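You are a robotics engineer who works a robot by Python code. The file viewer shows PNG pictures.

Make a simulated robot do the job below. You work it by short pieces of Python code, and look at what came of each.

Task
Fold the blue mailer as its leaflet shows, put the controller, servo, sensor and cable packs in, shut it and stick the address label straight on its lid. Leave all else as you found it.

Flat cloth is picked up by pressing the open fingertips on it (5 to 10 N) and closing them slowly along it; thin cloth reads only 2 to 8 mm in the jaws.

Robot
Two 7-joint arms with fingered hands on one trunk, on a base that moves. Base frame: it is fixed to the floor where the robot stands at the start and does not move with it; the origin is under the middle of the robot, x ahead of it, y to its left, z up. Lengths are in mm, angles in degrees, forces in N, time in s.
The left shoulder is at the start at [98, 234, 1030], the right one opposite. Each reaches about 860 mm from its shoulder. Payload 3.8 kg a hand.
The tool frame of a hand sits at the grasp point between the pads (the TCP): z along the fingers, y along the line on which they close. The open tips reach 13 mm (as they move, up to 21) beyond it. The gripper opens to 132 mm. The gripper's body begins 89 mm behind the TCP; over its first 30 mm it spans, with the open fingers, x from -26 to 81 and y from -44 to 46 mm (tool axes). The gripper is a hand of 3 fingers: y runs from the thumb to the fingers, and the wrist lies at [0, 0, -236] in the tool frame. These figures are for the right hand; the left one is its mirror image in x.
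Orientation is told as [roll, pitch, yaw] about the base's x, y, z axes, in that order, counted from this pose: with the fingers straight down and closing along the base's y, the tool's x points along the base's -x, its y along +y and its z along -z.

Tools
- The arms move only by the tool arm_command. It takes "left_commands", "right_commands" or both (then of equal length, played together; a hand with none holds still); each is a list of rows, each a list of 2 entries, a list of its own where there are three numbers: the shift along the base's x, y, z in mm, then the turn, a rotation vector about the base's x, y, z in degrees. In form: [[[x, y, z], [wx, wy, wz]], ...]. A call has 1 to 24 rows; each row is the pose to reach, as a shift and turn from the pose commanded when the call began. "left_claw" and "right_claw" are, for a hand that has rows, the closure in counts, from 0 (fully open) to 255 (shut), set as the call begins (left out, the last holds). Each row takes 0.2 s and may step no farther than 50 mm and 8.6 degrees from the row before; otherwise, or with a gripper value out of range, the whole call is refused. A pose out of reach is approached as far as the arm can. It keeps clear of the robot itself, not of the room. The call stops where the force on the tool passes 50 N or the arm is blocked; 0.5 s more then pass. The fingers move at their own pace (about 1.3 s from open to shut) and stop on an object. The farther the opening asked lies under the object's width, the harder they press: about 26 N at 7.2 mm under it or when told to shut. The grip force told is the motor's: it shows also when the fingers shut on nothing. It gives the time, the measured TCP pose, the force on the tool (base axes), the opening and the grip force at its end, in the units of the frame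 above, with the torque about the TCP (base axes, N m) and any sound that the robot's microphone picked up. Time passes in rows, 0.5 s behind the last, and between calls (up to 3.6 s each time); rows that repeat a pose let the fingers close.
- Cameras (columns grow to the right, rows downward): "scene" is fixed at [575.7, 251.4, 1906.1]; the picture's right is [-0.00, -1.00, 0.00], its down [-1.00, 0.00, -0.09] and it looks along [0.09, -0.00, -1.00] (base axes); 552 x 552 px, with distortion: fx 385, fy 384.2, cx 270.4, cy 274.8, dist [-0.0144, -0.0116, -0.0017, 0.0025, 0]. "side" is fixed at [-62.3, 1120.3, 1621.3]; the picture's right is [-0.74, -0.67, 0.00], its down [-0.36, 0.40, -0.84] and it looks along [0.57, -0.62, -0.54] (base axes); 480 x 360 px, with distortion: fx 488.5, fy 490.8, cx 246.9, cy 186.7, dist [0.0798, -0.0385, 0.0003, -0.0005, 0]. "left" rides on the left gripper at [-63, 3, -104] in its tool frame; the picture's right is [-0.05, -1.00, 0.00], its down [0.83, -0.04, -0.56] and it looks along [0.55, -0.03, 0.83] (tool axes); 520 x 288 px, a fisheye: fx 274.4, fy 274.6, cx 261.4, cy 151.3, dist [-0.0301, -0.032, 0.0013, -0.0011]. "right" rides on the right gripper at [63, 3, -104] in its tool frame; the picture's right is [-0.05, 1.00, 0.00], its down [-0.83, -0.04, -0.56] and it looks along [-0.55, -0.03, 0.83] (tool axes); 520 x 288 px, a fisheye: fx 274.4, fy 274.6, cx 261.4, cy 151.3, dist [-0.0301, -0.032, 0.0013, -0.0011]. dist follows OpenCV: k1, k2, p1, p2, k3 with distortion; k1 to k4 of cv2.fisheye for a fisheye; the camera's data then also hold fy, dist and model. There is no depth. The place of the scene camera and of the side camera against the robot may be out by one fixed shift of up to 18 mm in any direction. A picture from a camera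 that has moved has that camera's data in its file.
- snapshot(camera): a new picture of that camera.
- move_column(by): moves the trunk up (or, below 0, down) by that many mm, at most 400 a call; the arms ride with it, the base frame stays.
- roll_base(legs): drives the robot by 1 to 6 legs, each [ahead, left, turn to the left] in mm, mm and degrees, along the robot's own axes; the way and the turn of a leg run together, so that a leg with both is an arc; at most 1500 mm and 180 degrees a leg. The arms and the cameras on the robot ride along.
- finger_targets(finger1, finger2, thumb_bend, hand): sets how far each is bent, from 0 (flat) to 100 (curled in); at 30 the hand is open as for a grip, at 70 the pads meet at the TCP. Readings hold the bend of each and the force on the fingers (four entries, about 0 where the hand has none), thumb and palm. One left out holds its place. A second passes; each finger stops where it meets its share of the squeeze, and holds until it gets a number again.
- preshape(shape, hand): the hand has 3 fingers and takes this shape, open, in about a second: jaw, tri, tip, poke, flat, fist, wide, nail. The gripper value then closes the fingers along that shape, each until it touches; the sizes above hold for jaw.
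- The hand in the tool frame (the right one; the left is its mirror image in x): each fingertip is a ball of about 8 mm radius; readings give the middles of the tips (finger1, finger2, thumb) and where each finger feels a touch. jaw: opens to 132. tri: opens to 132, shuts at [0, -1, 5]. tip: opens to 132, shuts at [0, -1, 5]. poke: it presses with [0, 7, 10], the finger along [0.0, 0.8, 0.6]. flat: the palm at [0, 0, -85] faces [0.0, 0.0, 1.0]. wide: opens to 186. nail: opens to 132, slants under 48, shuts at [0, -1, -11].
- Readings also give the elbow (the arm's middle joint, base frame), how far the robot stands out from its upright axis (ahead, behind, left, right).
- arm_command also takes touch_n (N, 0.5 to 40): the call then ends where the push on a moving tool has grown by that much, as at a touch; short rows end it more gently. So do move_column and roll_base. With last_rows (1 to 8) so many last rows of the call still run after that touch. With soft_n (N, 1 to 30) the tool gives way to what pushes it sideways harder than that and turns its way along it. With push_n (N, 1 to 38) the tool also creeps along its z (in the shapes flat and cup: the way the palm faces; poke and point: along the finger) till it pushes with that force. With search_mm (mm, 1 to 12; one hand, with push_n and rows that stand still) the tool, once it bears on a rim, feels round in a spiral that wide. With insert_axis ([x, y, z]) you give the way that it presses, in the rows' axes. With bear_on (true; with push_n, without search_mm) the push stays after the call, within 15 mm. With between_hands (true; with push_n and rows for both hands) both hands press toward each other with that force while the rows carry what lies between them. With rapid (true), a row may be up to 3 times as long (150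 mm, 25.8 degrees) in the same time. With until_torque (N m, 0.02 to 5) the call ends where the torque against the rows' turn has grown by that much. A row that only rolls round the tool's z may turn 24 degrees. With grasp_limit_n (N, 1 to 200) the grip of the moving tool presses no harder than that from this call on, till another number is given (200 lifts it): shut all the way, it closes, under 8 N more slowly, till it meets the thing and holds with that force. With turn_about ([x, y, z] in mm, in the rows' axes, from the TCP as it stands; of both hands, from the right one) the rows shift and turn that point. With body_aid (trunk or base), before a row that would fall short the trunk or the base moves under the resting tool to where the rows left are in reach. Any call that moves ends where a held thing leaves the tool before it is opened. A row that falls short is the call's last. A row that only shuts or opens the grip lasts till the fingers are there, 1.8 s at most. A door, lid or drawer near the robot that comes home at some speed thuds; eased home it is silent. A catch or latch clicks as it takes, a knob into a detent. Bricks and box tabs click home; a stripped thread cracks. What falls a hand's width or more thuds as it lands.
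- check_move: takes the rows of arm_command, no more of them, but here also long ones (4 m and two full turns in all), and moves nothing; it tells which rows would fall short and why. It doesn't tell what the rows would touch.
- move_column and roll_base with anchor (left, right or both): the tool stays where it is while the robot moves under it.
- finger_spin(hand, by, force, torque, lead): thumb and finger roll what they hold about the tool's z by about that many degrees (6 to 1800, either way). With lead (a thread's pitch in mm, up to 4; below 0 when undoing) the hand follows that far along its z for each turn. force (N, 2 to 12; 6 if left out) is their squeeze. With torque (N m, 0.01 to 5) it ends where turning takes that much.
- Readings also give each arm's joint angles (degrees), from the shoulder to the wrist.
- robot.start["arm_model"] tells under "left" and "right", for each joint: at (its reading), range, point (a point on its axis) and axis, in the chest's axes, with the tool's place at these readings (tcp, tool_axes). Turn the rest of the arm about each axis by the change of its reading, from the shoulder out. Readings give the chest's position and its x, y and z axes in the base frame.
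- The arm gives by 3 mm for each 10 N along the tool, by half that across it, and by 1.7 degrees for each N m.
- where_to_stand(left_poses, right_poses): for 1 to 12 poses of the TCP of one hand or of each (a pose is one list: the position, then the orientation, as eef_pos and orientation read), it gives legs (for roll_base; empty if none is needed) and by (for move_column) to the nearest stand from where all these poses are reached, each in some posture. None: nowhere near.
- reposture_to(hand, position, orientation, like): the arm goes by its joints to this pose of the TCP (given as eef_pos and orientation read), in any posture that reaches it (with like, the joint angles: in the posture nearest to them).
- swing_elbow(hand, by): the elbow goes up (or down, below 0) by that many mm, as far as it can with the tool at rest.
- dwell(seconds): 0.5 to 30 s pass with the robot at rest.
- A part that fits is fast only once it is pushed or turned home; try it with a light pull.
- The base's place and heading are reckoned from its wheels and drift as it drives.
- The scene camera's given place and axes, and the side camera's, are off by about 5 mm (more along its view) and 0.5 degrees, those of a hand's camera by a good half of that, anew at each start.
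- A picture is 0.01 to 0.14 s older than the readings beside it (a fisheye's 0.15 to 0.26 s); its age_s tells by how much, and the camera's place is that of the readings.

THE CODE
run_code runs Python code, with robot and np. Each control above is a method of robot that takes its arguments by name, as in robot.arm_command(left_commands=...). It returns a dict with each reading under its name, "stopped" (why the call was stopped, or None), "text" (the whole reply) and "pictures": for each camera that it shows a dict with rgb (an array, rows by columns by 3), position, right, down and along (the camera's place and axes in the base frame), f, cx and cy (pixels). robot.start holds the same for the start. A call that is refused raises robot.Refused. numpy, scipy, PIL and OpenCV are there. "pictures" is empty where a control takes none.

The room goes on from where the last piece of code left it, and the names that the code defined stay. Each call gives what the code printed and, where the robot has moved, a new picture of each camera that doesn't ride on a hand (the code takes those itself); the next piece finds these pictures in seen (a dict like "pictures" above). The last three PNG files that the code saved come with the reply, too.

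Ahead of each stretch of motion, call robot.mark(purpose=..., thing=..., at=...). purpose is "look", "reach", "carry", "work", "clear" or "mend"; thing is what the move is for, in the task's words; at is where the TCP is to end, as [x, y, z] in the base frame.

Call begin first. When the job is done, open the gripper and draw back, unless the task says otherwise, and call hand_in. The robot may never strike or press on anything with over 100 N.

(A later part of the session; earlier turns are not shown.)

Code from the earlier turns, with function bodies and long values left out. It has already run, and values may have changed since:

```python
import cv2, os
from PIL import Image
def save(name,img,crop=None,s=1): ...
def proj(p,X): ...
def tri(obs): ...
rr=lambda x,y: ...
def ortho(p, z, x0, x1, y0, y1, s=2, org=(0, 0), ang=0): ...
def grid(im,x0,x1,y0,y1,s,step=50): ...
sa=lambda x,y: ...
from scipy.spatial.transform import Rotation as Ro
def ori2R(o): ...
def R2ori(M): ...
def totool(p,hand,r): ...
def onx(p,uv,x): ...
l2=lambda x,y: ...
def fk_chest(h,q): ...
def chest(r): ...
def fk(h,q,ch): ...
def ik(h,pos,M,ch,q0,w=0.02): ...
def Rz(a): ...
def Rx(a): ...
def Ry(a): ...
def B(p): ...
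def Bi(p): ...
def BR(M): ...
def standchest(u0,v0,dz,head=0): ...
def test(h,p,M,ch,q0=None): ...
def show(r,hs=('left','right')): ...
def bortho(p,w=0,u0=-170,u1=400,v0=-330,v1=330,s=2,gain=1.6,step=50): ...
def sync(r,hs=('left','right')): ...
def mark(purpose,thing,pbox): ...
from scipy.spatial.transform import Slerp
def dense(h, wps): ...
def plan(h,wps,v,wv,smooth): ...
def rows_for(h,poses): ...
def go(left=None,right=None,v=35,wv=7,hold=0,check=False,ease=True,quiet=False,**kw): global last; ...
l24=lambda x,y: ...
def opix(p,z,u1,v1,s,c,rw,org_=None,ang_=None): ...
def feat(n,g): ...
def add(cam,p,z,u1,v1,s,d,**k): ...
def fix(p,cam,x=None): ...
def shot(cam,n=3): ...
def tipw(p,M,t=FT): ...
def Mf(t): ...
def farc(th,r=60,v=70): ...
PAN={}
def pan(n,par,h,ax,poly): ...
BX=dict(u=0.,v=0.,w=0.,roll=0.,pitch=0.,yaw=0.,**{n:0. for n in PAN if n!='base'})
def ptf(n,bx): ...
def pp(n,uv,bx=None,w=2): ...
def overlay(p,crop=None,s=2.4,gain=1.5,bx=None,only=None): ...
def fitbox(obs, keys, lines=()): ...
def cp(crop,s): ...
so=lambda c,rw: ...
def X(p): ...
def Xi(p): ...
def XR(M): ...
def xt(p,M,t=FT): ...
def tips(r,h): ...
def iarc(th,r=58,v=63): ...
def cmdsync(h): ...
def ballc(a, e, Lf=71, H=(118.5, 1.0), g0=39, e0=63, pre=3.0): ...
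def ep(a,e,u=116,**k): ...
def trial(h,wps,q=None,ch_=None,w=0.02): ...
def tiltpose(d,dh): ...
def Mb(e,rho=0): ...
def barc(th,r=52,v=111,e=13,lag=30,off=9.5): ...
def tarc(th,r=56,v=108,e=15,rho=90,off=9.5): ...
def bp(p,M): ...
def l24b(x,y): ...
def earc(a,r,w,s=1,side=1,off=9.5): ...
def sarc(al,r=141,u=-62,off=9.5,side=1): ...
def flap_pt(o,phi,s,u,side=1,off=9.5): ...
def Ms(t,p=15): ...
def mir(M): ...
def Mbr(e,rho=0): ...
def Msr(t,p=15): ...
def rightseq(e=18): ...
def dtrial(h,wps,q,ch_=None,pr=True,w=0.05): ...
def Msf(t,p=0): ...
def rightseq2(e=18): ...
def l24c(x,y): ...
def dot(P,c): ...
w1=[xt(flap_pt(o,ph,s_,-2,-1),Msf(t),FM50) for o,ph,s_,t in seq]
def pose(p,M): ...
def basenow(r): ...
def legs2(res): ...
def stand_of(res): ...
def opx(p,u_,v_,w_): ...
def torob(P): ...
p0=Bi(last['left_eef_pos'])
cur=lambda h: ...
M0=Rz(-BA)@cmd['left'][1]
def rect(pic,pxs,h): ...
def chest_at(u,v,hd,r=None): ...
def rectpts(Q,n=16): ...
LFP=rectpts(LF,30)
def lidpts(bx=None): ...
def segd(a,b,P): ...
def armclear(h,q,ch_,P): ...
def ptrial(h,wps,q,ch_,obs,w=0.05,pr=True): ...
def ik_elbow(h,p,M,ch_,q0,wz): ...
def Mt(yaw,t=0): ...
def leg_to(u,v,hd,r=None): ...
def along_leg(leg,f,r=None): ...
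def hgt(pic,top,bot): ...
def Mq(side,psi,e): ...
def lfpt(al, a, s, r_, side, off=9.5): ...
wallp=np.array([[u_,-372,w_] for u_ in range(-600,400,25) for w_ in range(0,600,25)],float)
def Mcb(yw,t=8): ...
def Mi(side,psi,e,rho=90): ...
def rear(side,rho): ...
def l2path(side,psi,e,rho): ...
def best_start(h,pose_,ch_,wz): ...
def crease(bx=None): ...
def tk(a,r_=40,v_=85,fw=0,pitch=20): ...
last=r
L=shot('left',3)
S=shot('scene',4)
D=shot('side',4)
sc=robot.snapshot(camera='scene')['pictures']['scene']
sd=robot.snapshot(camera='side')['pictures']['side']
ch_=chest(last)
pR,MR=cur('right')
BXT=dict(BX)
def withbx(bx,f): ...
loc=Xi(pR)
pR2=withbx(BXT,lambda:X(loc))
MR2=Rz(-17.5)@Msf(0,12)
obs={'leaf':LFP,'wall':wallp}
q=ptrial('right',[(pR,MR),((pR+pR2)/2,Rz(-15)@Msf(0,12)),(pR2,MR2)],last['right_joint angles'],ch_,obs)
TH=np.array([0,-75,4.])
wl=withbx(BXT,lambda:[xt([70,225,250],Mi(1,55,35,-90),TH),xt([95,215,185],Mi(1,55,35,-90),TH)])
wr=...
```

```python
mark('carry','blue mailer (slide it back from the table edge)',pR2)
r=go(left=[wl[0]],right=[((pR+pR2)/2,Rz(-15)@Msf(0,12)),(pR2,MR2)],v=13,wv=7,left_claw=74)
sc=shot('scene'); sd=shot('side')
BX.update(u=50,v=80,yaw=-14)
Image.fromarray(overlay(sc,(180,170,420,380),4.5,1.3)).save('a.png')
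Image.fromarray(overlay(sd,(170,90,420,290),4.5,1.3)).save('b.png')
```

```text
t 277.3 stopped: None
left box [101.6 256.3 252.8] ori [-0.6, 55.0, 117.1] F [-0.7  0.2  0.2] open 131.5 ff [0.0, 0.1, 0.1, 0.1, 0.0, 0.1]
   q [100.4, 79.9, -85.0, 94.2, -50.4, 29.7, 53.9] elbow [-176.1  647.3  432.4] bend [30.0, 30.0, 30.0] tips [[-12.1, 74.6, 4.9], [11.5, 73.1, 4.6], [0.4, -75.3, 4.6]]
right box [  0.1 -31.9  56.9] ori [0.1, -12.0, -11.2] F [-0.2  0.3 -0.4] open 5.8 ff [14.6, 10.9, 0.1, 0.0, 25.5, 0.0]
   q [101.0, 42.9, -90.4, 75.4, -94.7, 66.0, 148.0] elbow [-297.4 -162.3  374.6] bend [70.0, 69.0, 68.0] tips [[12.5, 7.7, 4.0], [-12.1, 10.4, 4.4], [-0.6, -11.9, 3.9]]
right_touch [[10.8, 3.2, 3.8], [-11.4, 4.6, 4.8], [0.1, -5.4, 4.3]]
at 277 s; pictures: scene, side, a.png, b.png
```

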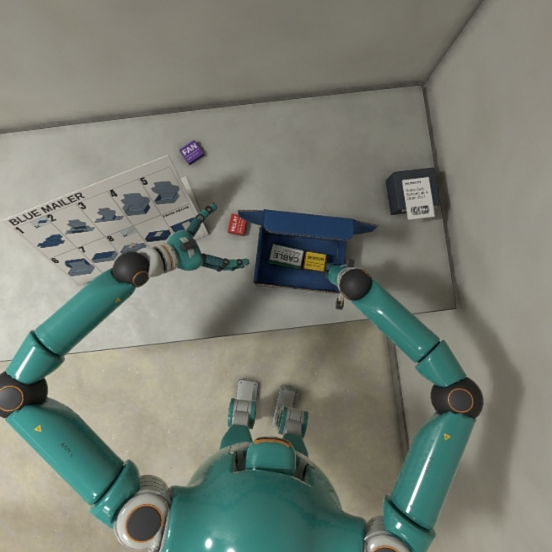

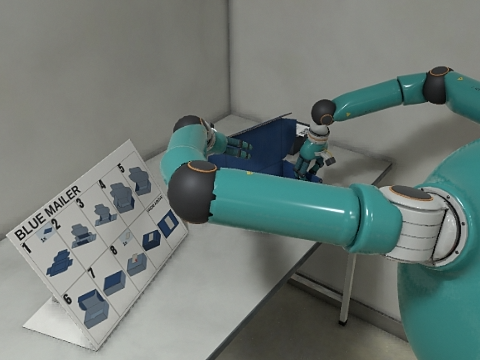

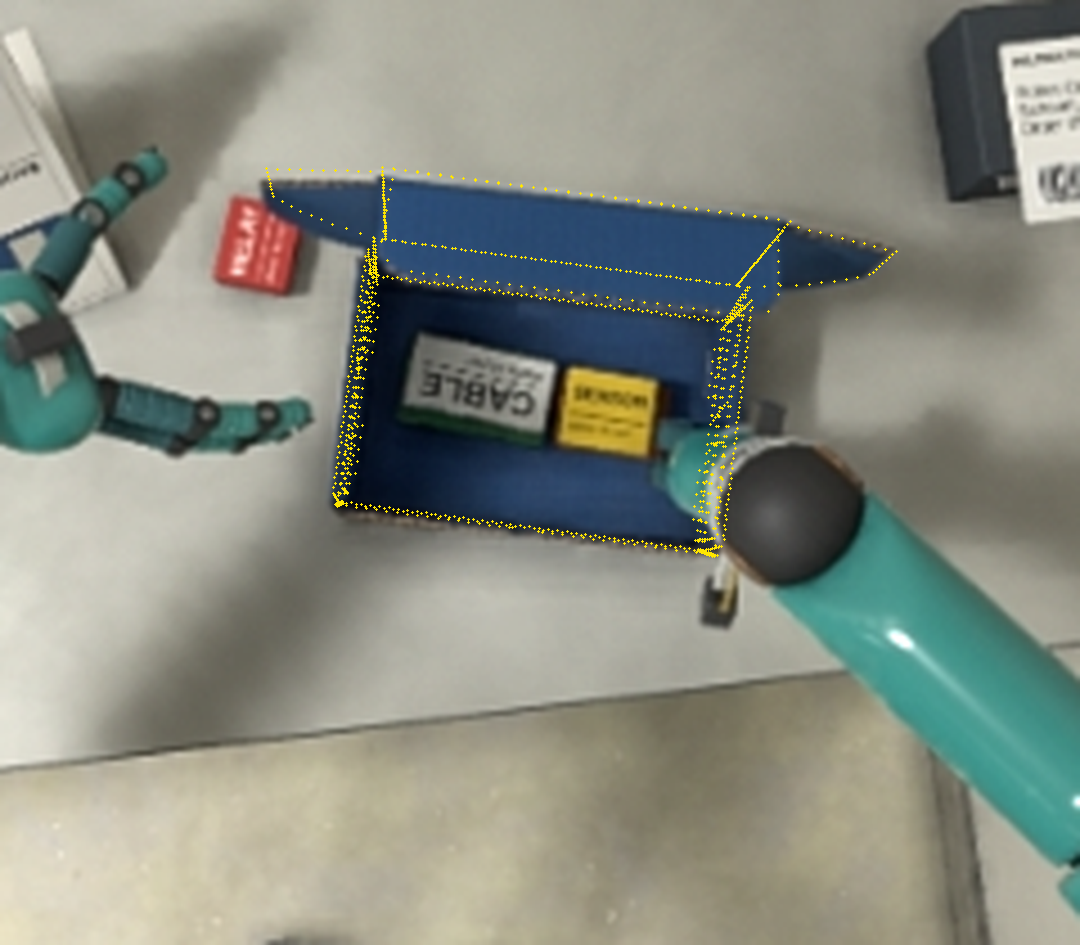

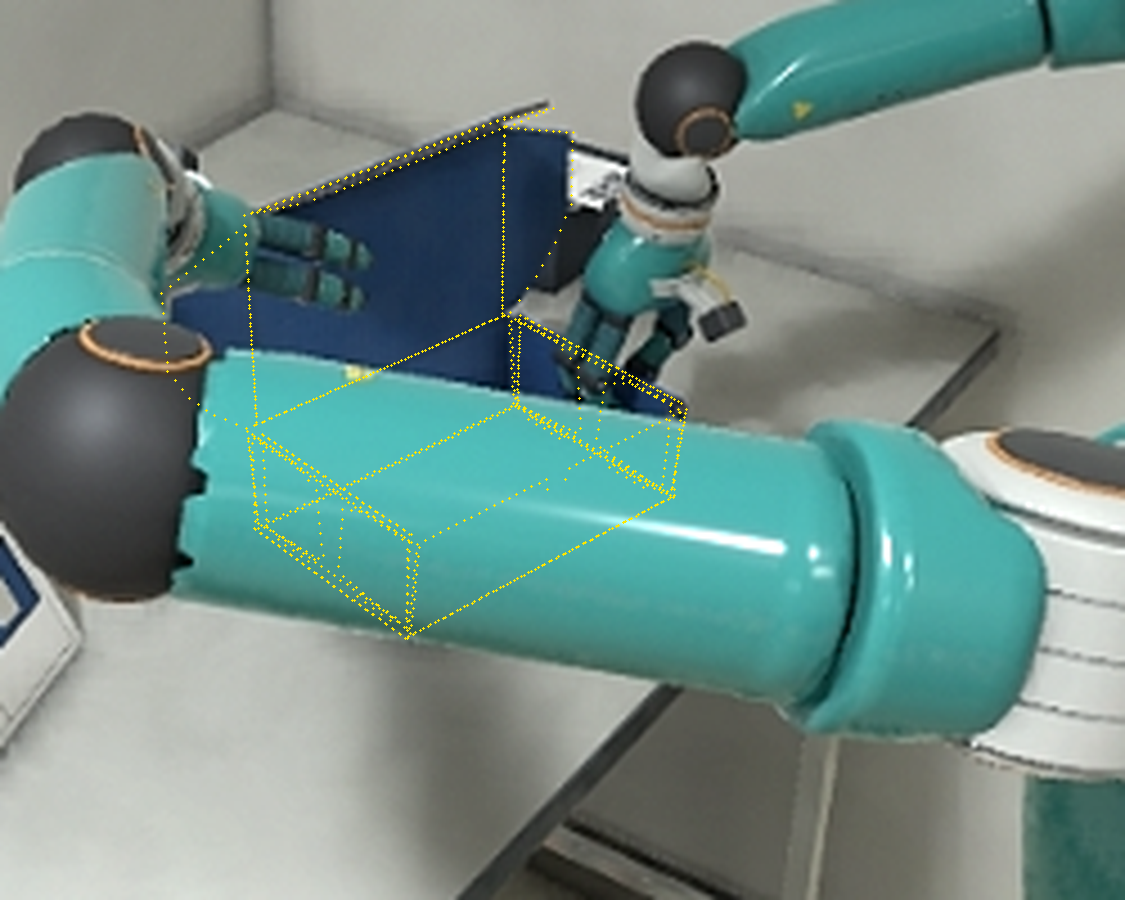

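```python
c1=cp((180,170,420,380),4.5)
obs_=[(sc,'lfL',(272,176),c1(262,183)),(sc,'lfR',(272,-176),c1(897,251)),(sc,'lid',(302,-110),c1(788,221)),(sc,'front',(-152,118),c1(334,513)),(sc,'front',(-152,-118),c1(716,556))]
fitbox(obs_,['u','v','yaw'])
def handm(h,p,M,yf=74,yt=-75):
    sx=-1 if h=='left' else 1; o={}
    for nm,x,y0,y1 in(('f1',12,33,yf),('f2',-12,33,yf),('th',0,-33,yt)):
        o[nm]=(np.linspace([x,y0,-85],[x,y1,5],16),np.linspace(12,8,16))
    g=np.array([(0,y,z) for y in(-18,0,18) for z in(-110,-135,-160,-190,-236)],float); o['palm']=(g,np.full(len(g),30.))
    o['cam']=(np.array([[63*sx,3,-104],[72*sx,3,-112],[45*sx,3,-125]],float),np.array([14,14,10.]))
    return {k:(P@M.T+p,R) for k,(P,R) in o.items()}
from scipy.spatial import cKDTree
from matplotlib.path import Path as MP
def panpts(names,bx=None,step=3):
    o=[]
    for n in names:
        P=np.array(PAN[n][3]); lo,hi=P.min(0),P.max(0)
        g=np.stack(np.meshgrid(np.arange(lo[0],hi[0]+.1,step),np.arange(lo[1],hi[1]+.1,step)),-1).reshape(-1,2)
        ins=np.array([cv2.pointPolygonTest(P.astype(np.float32),(float(a),float(b)),False)>=0 for a,b in g])
        e=np.vstack([np.linspace(a,b,max(2,int(np.linalg.norm(a-b)/2))) for a,b in zip(P,np.roll(P,-1,0))])
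        o.append(pp(n,np.vstack([g[ins],e]),bx,w=0))
    return np.vstack(o)
def hclear(h,p,M,tree,**k): return {n:int(round((tree.query(P)[0]-R).min())) for n,(P,R) in handm(h,np.array(p,float),M,**k).items()}
def hpath(h,wps,tree,n=6,**k):
    for a,b in zip(wps,wps[1:]):
        sl=Slerp([0,1],Ro.from_matrix([a[1],b[1]])); cs=[hclear(h,a[0]+(b[0]-a[0])*f,sl(f).as_matrix(),tree,**k) for f in np.linspace(0,1,n)]
        print(h,Xi(b[0]).round(),{k_:min(c[k_] for c in cs) for k_ in cs[0]})
ALLP=['lid','tuck','lfL','lfR','back','front','outL','outR','inL','inR']
tree=cKDTree(panpts(ALLP))
p0,M0=cur('right'); loc=Xi(p0); print(loc)
w1=(p0+[0,0,58],M0)
wr=[bp([-30,-150,170],Slerp([0,1],Ro.from_matrix([Rz(-BX['yaw'])@M0,Mi(-1,55,35,-90)]))(.5).as_matrix()),xt([97,-205,182],Mi(-1,55,35,-90),TH)]
hpath('right',[w1]+wr,tree)
wl=[xt([97,205,182],Mi(1,55,35,-90),TH)]
hpath('left',[cur('left')]+wl,tree)
qr=ptrial('right',[(p0,M0),w1]+wr,last['right_joint angles'],chest(last),{'wall':wallp})
```

```text
{'u': 46.7, 'v': 80.5, 'yaw': -13.0} res [-0.2 -0.8 -0.7 -0.  -0.3  0.4  0.7  0.   0.8  0.3]
Traceback (most recent call last):
  File "code137", line 12, in <module>
    from matplotlib.path import Path as MP
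ModuleNotFoundError: No module named 'matplotlib'
at 277 s; pictures: none, as the robot has not moved
```

```python
def panpts(names,bx=None,step=3):
    o=[]
    for n in names:
        P=np.array(PAN[n][3]); lo,hi=P.min(0),P.max(0)
        g=np.stack(np.meshgrid(np.arange(lo[0],hi[0]+.1,step),np.arange(lo[1],hi[1]+.1,step)),-1).reshape(-1,2)
        ins=np.array([cv2.pointPolygonTest(P.astype(np.float32),(float(a),float(b)),False)>=0 for a,b in g])
        e=np.vstack([np.linspace(a,b,max(2,int(np.linalg.norm(a-b)/2))) for a,b in zip(P,np.roll(P,-1,0))])
        o.append(pp(n,np.vstack([g[ins],e]),bx,w=0))
    return np.vstack(o)
def hclear(h,p,M,tree,**k): return {n:int(round((tree.query(P)[0]-R).min())) for n,(P,R) in handm(h,np.array(p,float),M,**k).items()}
def hpath(h,wps,tree,n=6,**k):
    for a,b in zip(wps,wps[1:]):
        sl=Slerp([0,1],Ro.from_matrix([a[1],b[1]])); cs=[hclear(h,a[0]+(b[0]-a[0])*f,sl(f).as_matrix(),tree,**k) for f in np.linspace(0,1,n)]
        print(h,Xi(b[0]).round(),{k_:min(c[k_] for c in cs) for k_ in cs[0]})
ALLP=['lid','tuck','lfL','lfR','back','front','outL','outR','inL','inR']
tree=cKDTree(panpts(ALLP))
p0,M0=cur('right'); loc=Xi(p0); print(loc)
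w1=(p0+[0,0,58],M0)
wr=[bp([-20,-165,165],Slerp([0,1],Ro.from_matrix([Rz(-BX['yaw'])@M0,Mi(-1,55,35,-90)]))(.5).as_matrix()),xt([97,-205,182],Mi(-1,55,35,-90),TH)]
hpath('right',[w1]+wr,tree)
wl=[xt([97,205,182],Mi(1,55,35,-90),TH)]
hpath('left',[cur('left')]+wl,tree)
qr=ptrial('right',[(p0,M0),w1]+wr,last['right_joint angles'],chest(last),{'wall':wallp})
# check the hand model against the picture
im=Image.fromarray(sc['rgb']).crop((150,170,290,300)).resize((980,910),Image.LANCZOS); im=np.array(im)
for k,(P,R) in handm('left',*cur('left')).items():
    for q_,rr in zip(proj(sc,B(P)),R):
        cv2.circle(im,tuple(((q_-[150,170]+.5)*7).astype(int)),int(rr*385/870*7),(255,0,0),1)
Image.fromarray(im).save('a.png')
```

```text
[ -20.2 -120.    56.9]
right [ -20. -165.  165.] {'f1': 60, 'f2': 67, 'th': 72, 'palm': 50, 'cam': 116}
right [  34. -165.  184.] {'f1': 79, 'f2': 77, 'th': 21, 'palm': 101, 'cam': 142}
left [ 34. 165. 184.] {'f1': 69, 'f2': 87, 'th': 21, 'palm': 101, 'cam': 142}
[  0. -32.  57.] [101.  43. -90.  75. -94.  66. 147.] 0.0 wr [-47. -17. 288.] el [-295. -163.  372.] {'wall': 150}
[  0. -32. 115.] [106.  45. -88.  77. -91.  71. 147.] 0.0 wr [-47. -17. 346.] el [-299. -168.  403.] {'wall': 144}
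[-10. -76. 165.] [ 99.  68. -82.  97. -93.  47. 117.] 0.0 wr [-133. -123.  361.] el [-394. -260.  410.] {'wall': 52}
[ 43. -87. 184.] [ 79.  63. -58.  77. -62.  43.  46.] 0.1 wr [-101. -217.  320.] el [-397. -261.  330.] {'wall': 43}
at 277 s; pictures: a.png
```

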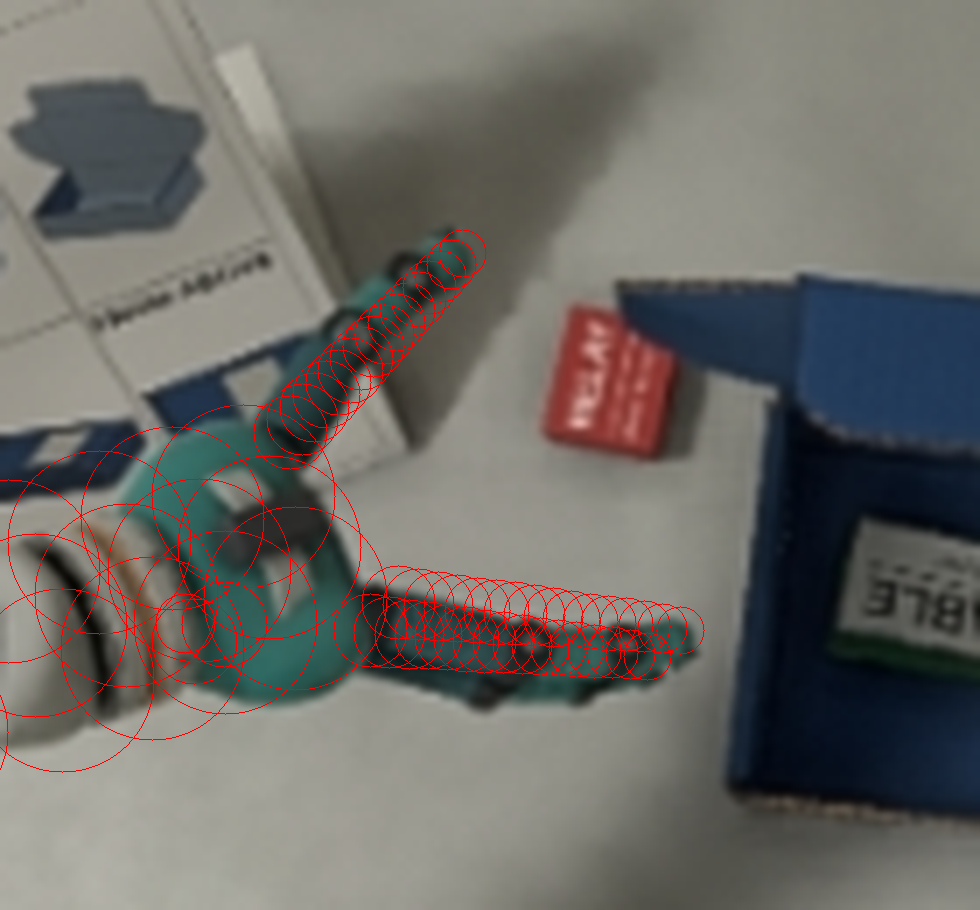

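```python
mark('clear','blue mailer wall',w1[0])
r=go(right=[w1],v=16,right_claw=214,quiet=True)
mark('reach','lid side flaps',wr[-1][0])
r=go(left=wl,right=wr,v=30,wv=7.5,right_claw=0)
sc=shot('scene'); sd=shot('side'); cl=shot('left'); cr=shot('right')
Image.fromarray(overlay(sc,(170,160,440,380),4.2,1.3,only=['lid','tuck','lfL','lfR','front','back','rimL','rimR'])).save('a.png')
Image.fromarray(np.vstack([overlay(cl,only=['lid','tuck','lfL','lfR','front','back','rimL','rimR']),overlay(cr,only=['lid','tuck','lfL','lfR','front','back','rimL','rimR'])])).save('b.png')
```

```text
t 281.5 stopped: None
left box [115.8 233.4 186.1] ori [0.0, 54.7, 118.4] F [-0.7  0.6  0. ] open 131.5 ff [0.0, 0.0, 0.1, 0.0, 0.0, 0.0]
   q [94.7, 72.6, -86.0, 89.6, -51.8, 23.3, 51.8] elbow [-154.4  622.4  397.7] bend [30.0, 30.0, 30.0] tips [[-12.1, 74.6, 4.9], [11.5, 73.1, 4.6], [0.4, -75.3, 4.6]]
right box [ 43.7 -88.9 185.7] ori [0.3, -55.1, 48.4] F [ 0.5 -0.5  0.4] open 131.8 ff [0.0, 0.0, 0.0, 0.0, 0.0, 0.0]
   q [81.1, 63.5, -60.8, 76.6, -59.2, 41.7, 44.7] elbow [-397.1 -262.6  340.1] bend [30.0, 30.0, 30.0] tips [[12.4, 72.7, 6.0], [-12.1, 74.2, 5.3], [-0.7, -74.9, 4.4]]
at 282 s; pictures: scene, side, a.png, b.png
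```

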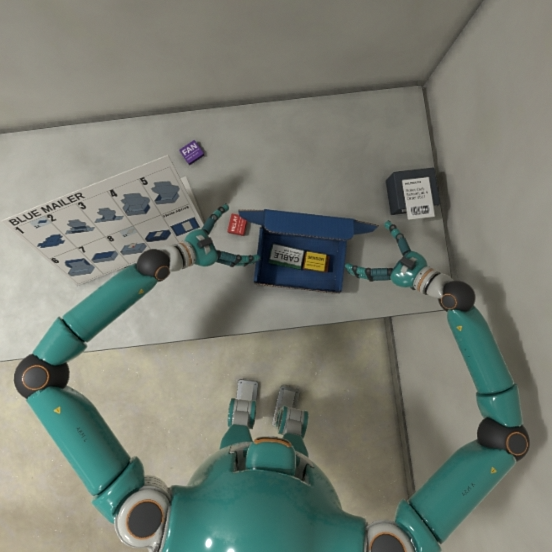

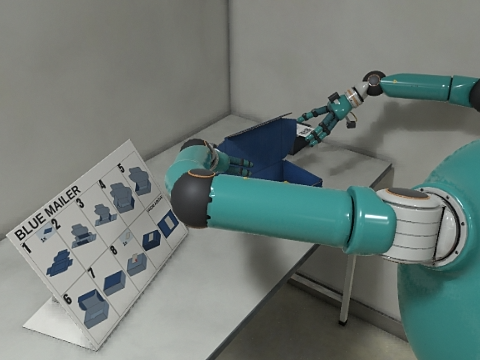

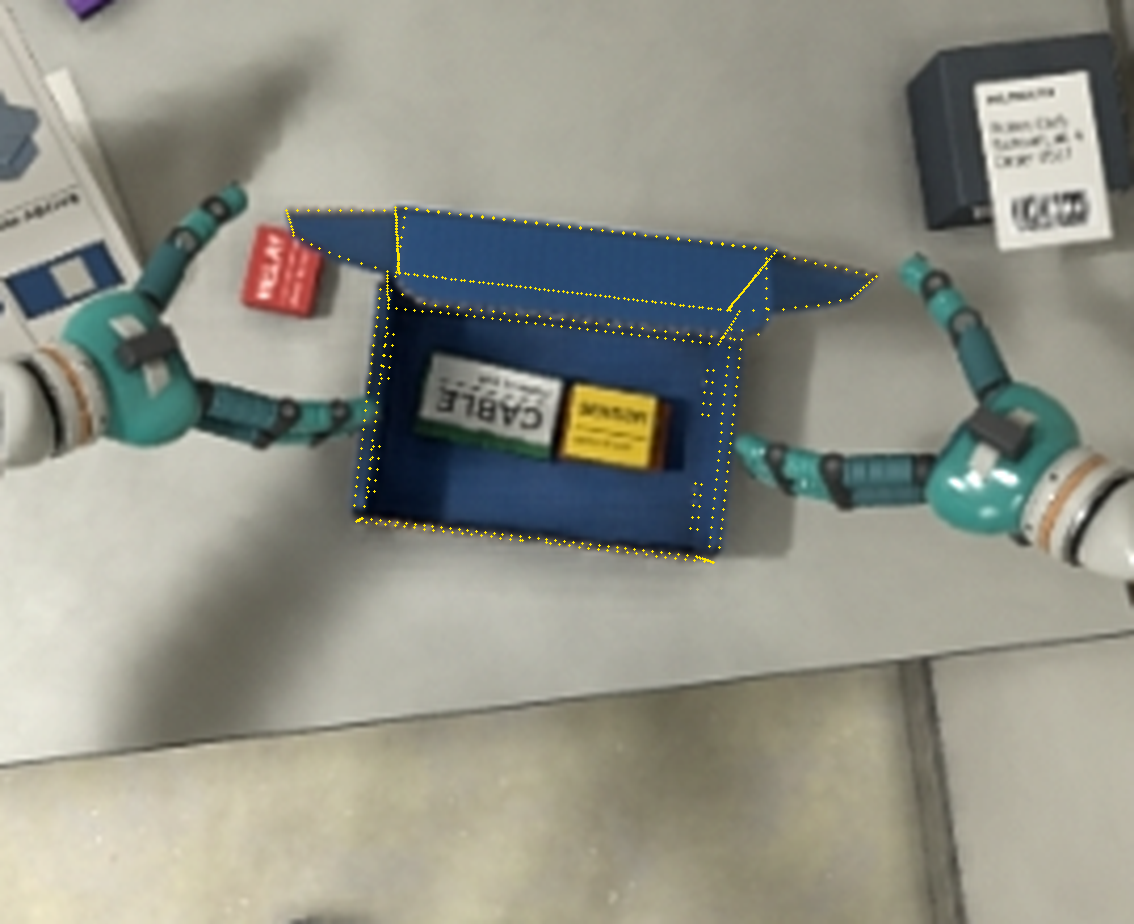

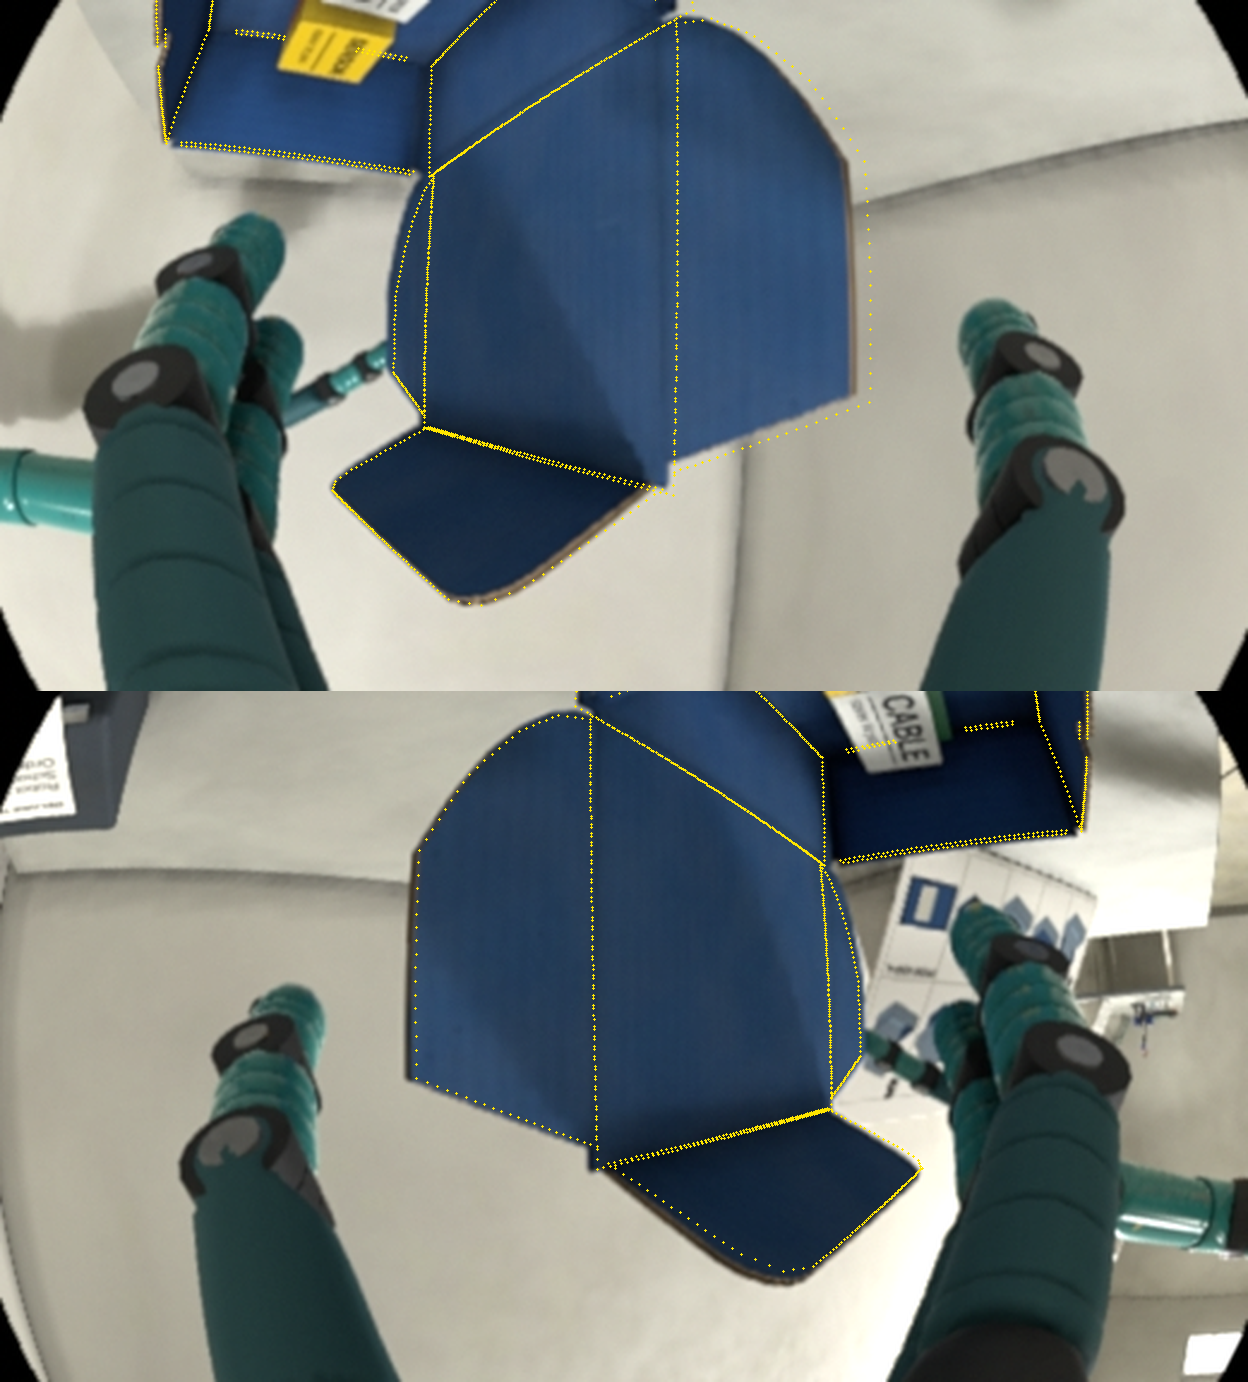

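```python
obs_=[(cl,'lfL',(272,176),l24(849,396)),(cl,'lfL',(217,176),l24(845,160)),(cl,'lfL',(295,110),l24(668,463)),(cl,'lfR',(272,-176),l24(391,373)),(cl,'front',(-152,-118),l24(166,140)),
(cr,'lfR',(272,-176),l24b(410,1077)),(cr,'lfR',(217,-176),l24b(415,853)),(cr,'lfR',(295,-110),l24b(590,1146)),(cr,'lfL',(272,176),l24b(863,1055)),(cr,'front',(-152,118),l24b(1080,830))]
fitbox(obs_,['u','v','yaw','lid','front'])
for n,uv in(('lfL',(252,176)),('lfR',(252,-176)),('lid',(152,0)),('lid',(302,0))): print(n,Xi(pp(n,uv,w=0)).round(1),Xi(pp(n,uv,w=2)).round(1))
print(tips(last,'left').round(1),tips(last,'right').round(1))
# per-hand triangulation of the flap edge corner
for nm,pic,px,n,uv in(('L',cl,l24(849,396),'lfL',(272,176)),('R',cr,l24b(410,1077),'lfR',(272,-176))):
    print(nm,Xi(Bi(pic['position'])).round(),proj(pic,B(pp(n,uv)))-px)
Image.fromarray(np.vstack([overlay(cl,only=['lid','tuck','lfL','lfR','front','back','rimL','rimR']),overlay(cr,only=['lid','tuck','lfL','lfR','front','back','rimL','rimR'])])).save('b.png')
```

```text
{'u': 40.0, 'v': 78.8, 'yaw': -12.8, 'lid': 2.7, 'front': 89.4} res [ 2.5  2.8  0.1 -1.  -1.1  2.7 -0.  -0.2  0.3  2.6 -1.3  0.9  0.2 -4.   0.2  0.2 -0.6  0.5  0.4  0.2]
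lfL [ 94.7 176.  175.1] [ 92.7 176.  175.2]
lfR [  94.7 -176.   175.1] [  92.7 -176.   175.2]
lid [87.1 -0.  75.4] [85.1 -0.  75.5]
lid [ 98.5  -0.  224.9] [ 96.5   0.  225.1]
[[-23.3 127.4 173.4]
 [-14.5 117.3 192.8]
 [103.7 207.3 183.8]] [[ -20.2 -122.8  172.3]
 [ -13.7 -111.   192.8]
 [ 104.3 -202.3  183.5]]
L [-28. 257. 192.] [2.5 2.8]
R [ -32. -261.  195.] [-1.3  0.9]
at 282 s; pictures: b.png
```

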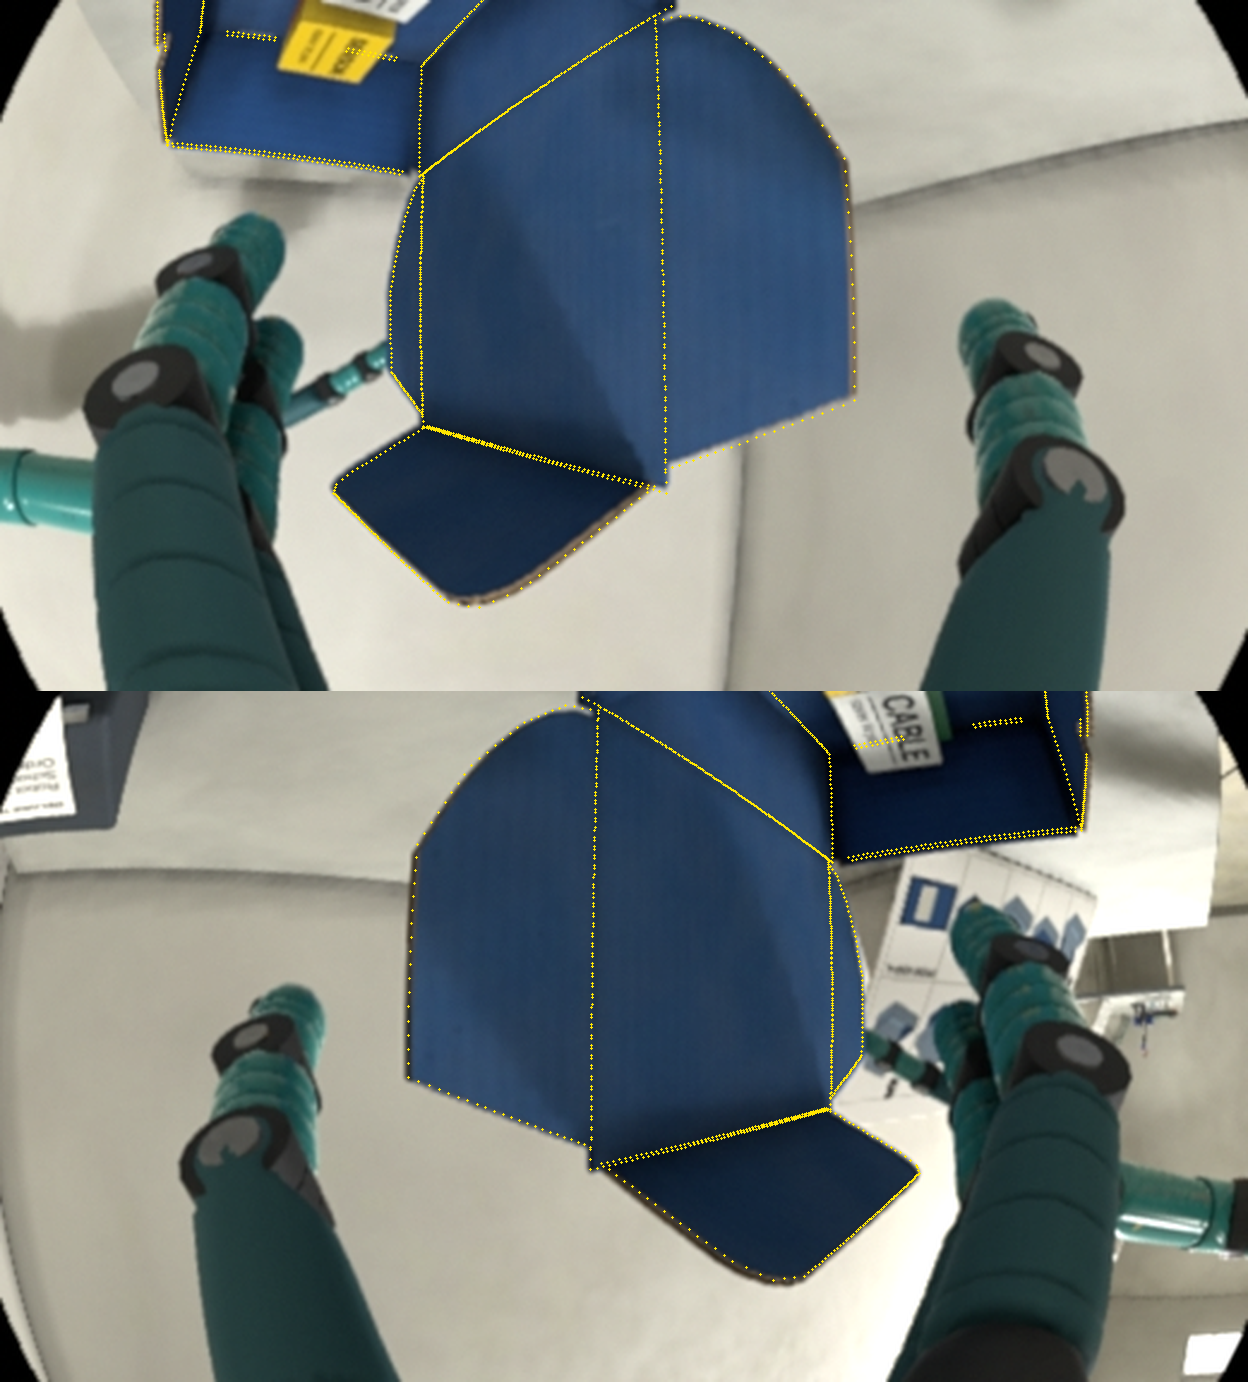

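```python
def br(p,g=2.2,gam=.7): return (np.clip(p['rgb']/255.*g,0,1)**gam*255).astype(np.uint8)
a=Image.fromarray(br(cl)).crop((50,0,310,110)).resize((1300,550),Image.LANCZOS)
b=Image.fromarray(br(cr,2.6)).crop((220,0,480,110)).resize((1300,550),Image.LANCZOS)
Image.fromarray(np.vstack([np.array(a),np.array(b)])).save('a.png')
```

```text
at 282 s; pictures: a.png
```

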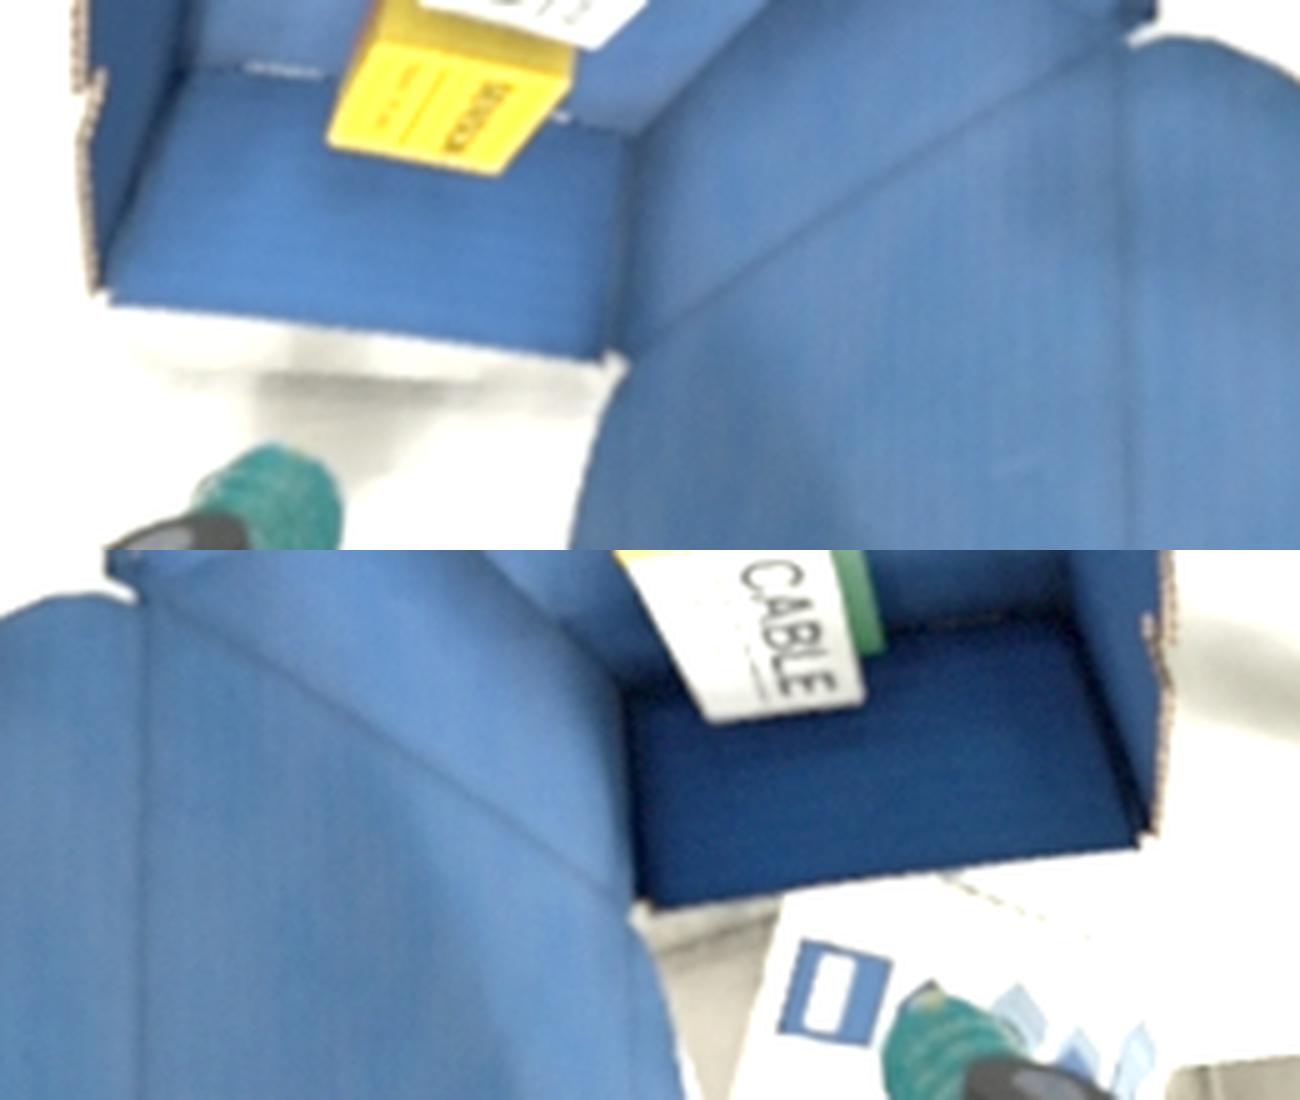

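```python
ca=cp((50,0,310,110),5); cb0=cp((220,0,480,110),5); cb=lambda x,y:cb0(x,y-550)
print(np.round(PAN['inR'][3]).tolist(),np.round(PAN['rimR'][3]).tolist())
inR=np.array(PAN['inR'][3]); v_in=inR[:,1].max(); u_in=inR[:,0].max()
obs2=obs_+[(cl,'lid',(153,110),ca(1128,43)),(cl,'lid',(153,-110),ca(630,360)),(cr,'lid',(153,-110),cb(140,601)),(cr,'lid',(153,110),cb(631,908)),
 (cl,'inR',(u_in,v_in),ca(603,365)),(cl,'inR',(-u_in,v_in),ca(108,303)),(cr,'inL',(u_in,-v_in),cb(652,912)),(cr,'inL',(-u_in,-v_in),cb(1140,848)),
 (cl,'base',(76,-113),ca(635,137)),(cl,'base',(-76,-113),ca(180,68)),(cr,'base',(76,113),cb(622,685)),(cr,'base',(-76,113),cb(1072,612))]
fitbox(obs2,['u','v','yaw','lid','front','back'])
for n,uv in(('lfL',(252,176)),('lfR',(252,-176)),('lid',(152,0)),('lid',(302,0))): print(n,Xi(pp(n,uv,w=0)).round(1),Xi(pp(n,uv,w=2)).round(1))
print(tips(last,'left').round(1),tips(last,'right').round(1))
Image.fromarray(np.vstack([overlay(cl,only=['lid','tuck','lfL','lfR','front','back','rimL','rimR','base']),overlay(cr,only=['lid','tuck','lfL','lfR','front','back','rimL','rimR','base'])])).save('b.png')
```

```text
[[73.0, -203.0], [70.0, -275.0], [-70.0, -275.0], [-73.0, -203.0]] [[73.0, -196.0], [73.0, -203.0], [-73.0, -203.0], [-73.0, -196.0]]
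{'u': 42.9, 'v': 78.4, 'yaw': -12.7, 'lid': 2.1, 'front': 87.2, 'back': 84.2} res [ 3.   3.3  1.2 -0.5 -1.1  3.2  0.2 -0.   0.4  2.5 -0.9  1.4 -0.  -3.1  0.7  0.5 -0.5  0.6  0.5  0.2 -1.  -0.8  1.3  1.   0.2 -2.2 -1.8 -0.6 -1.2 -0.7  2.1
 -0.   1.8 -2.1 -1.4 -1.7  1.5 -0.3 -0.9 -1.1 -1.4 -1.1  0.7 -1.8]
lfL [ 92.1 176.  175.3] [ 90.1 176.  175.5]
lfR [  92.1 -176.   175.3] [  90.1 -176.   175.5]
lid [85.6  0.  75.5] [83.6  0.  75.7]
lid [ 95.3   0.  225.2] [ 93.3   0.  225.4]
[[-26.  127.1 173.4]
 [-17.2 117.  192.8]
 [101.1 206.9 183.8]] [[ -23.2 -123.1  172.3]
 [ -16.7 -111.3  192.8]
 [ 101.3 -202.7  183.5]]
at 282 s; pictures: b.png
```

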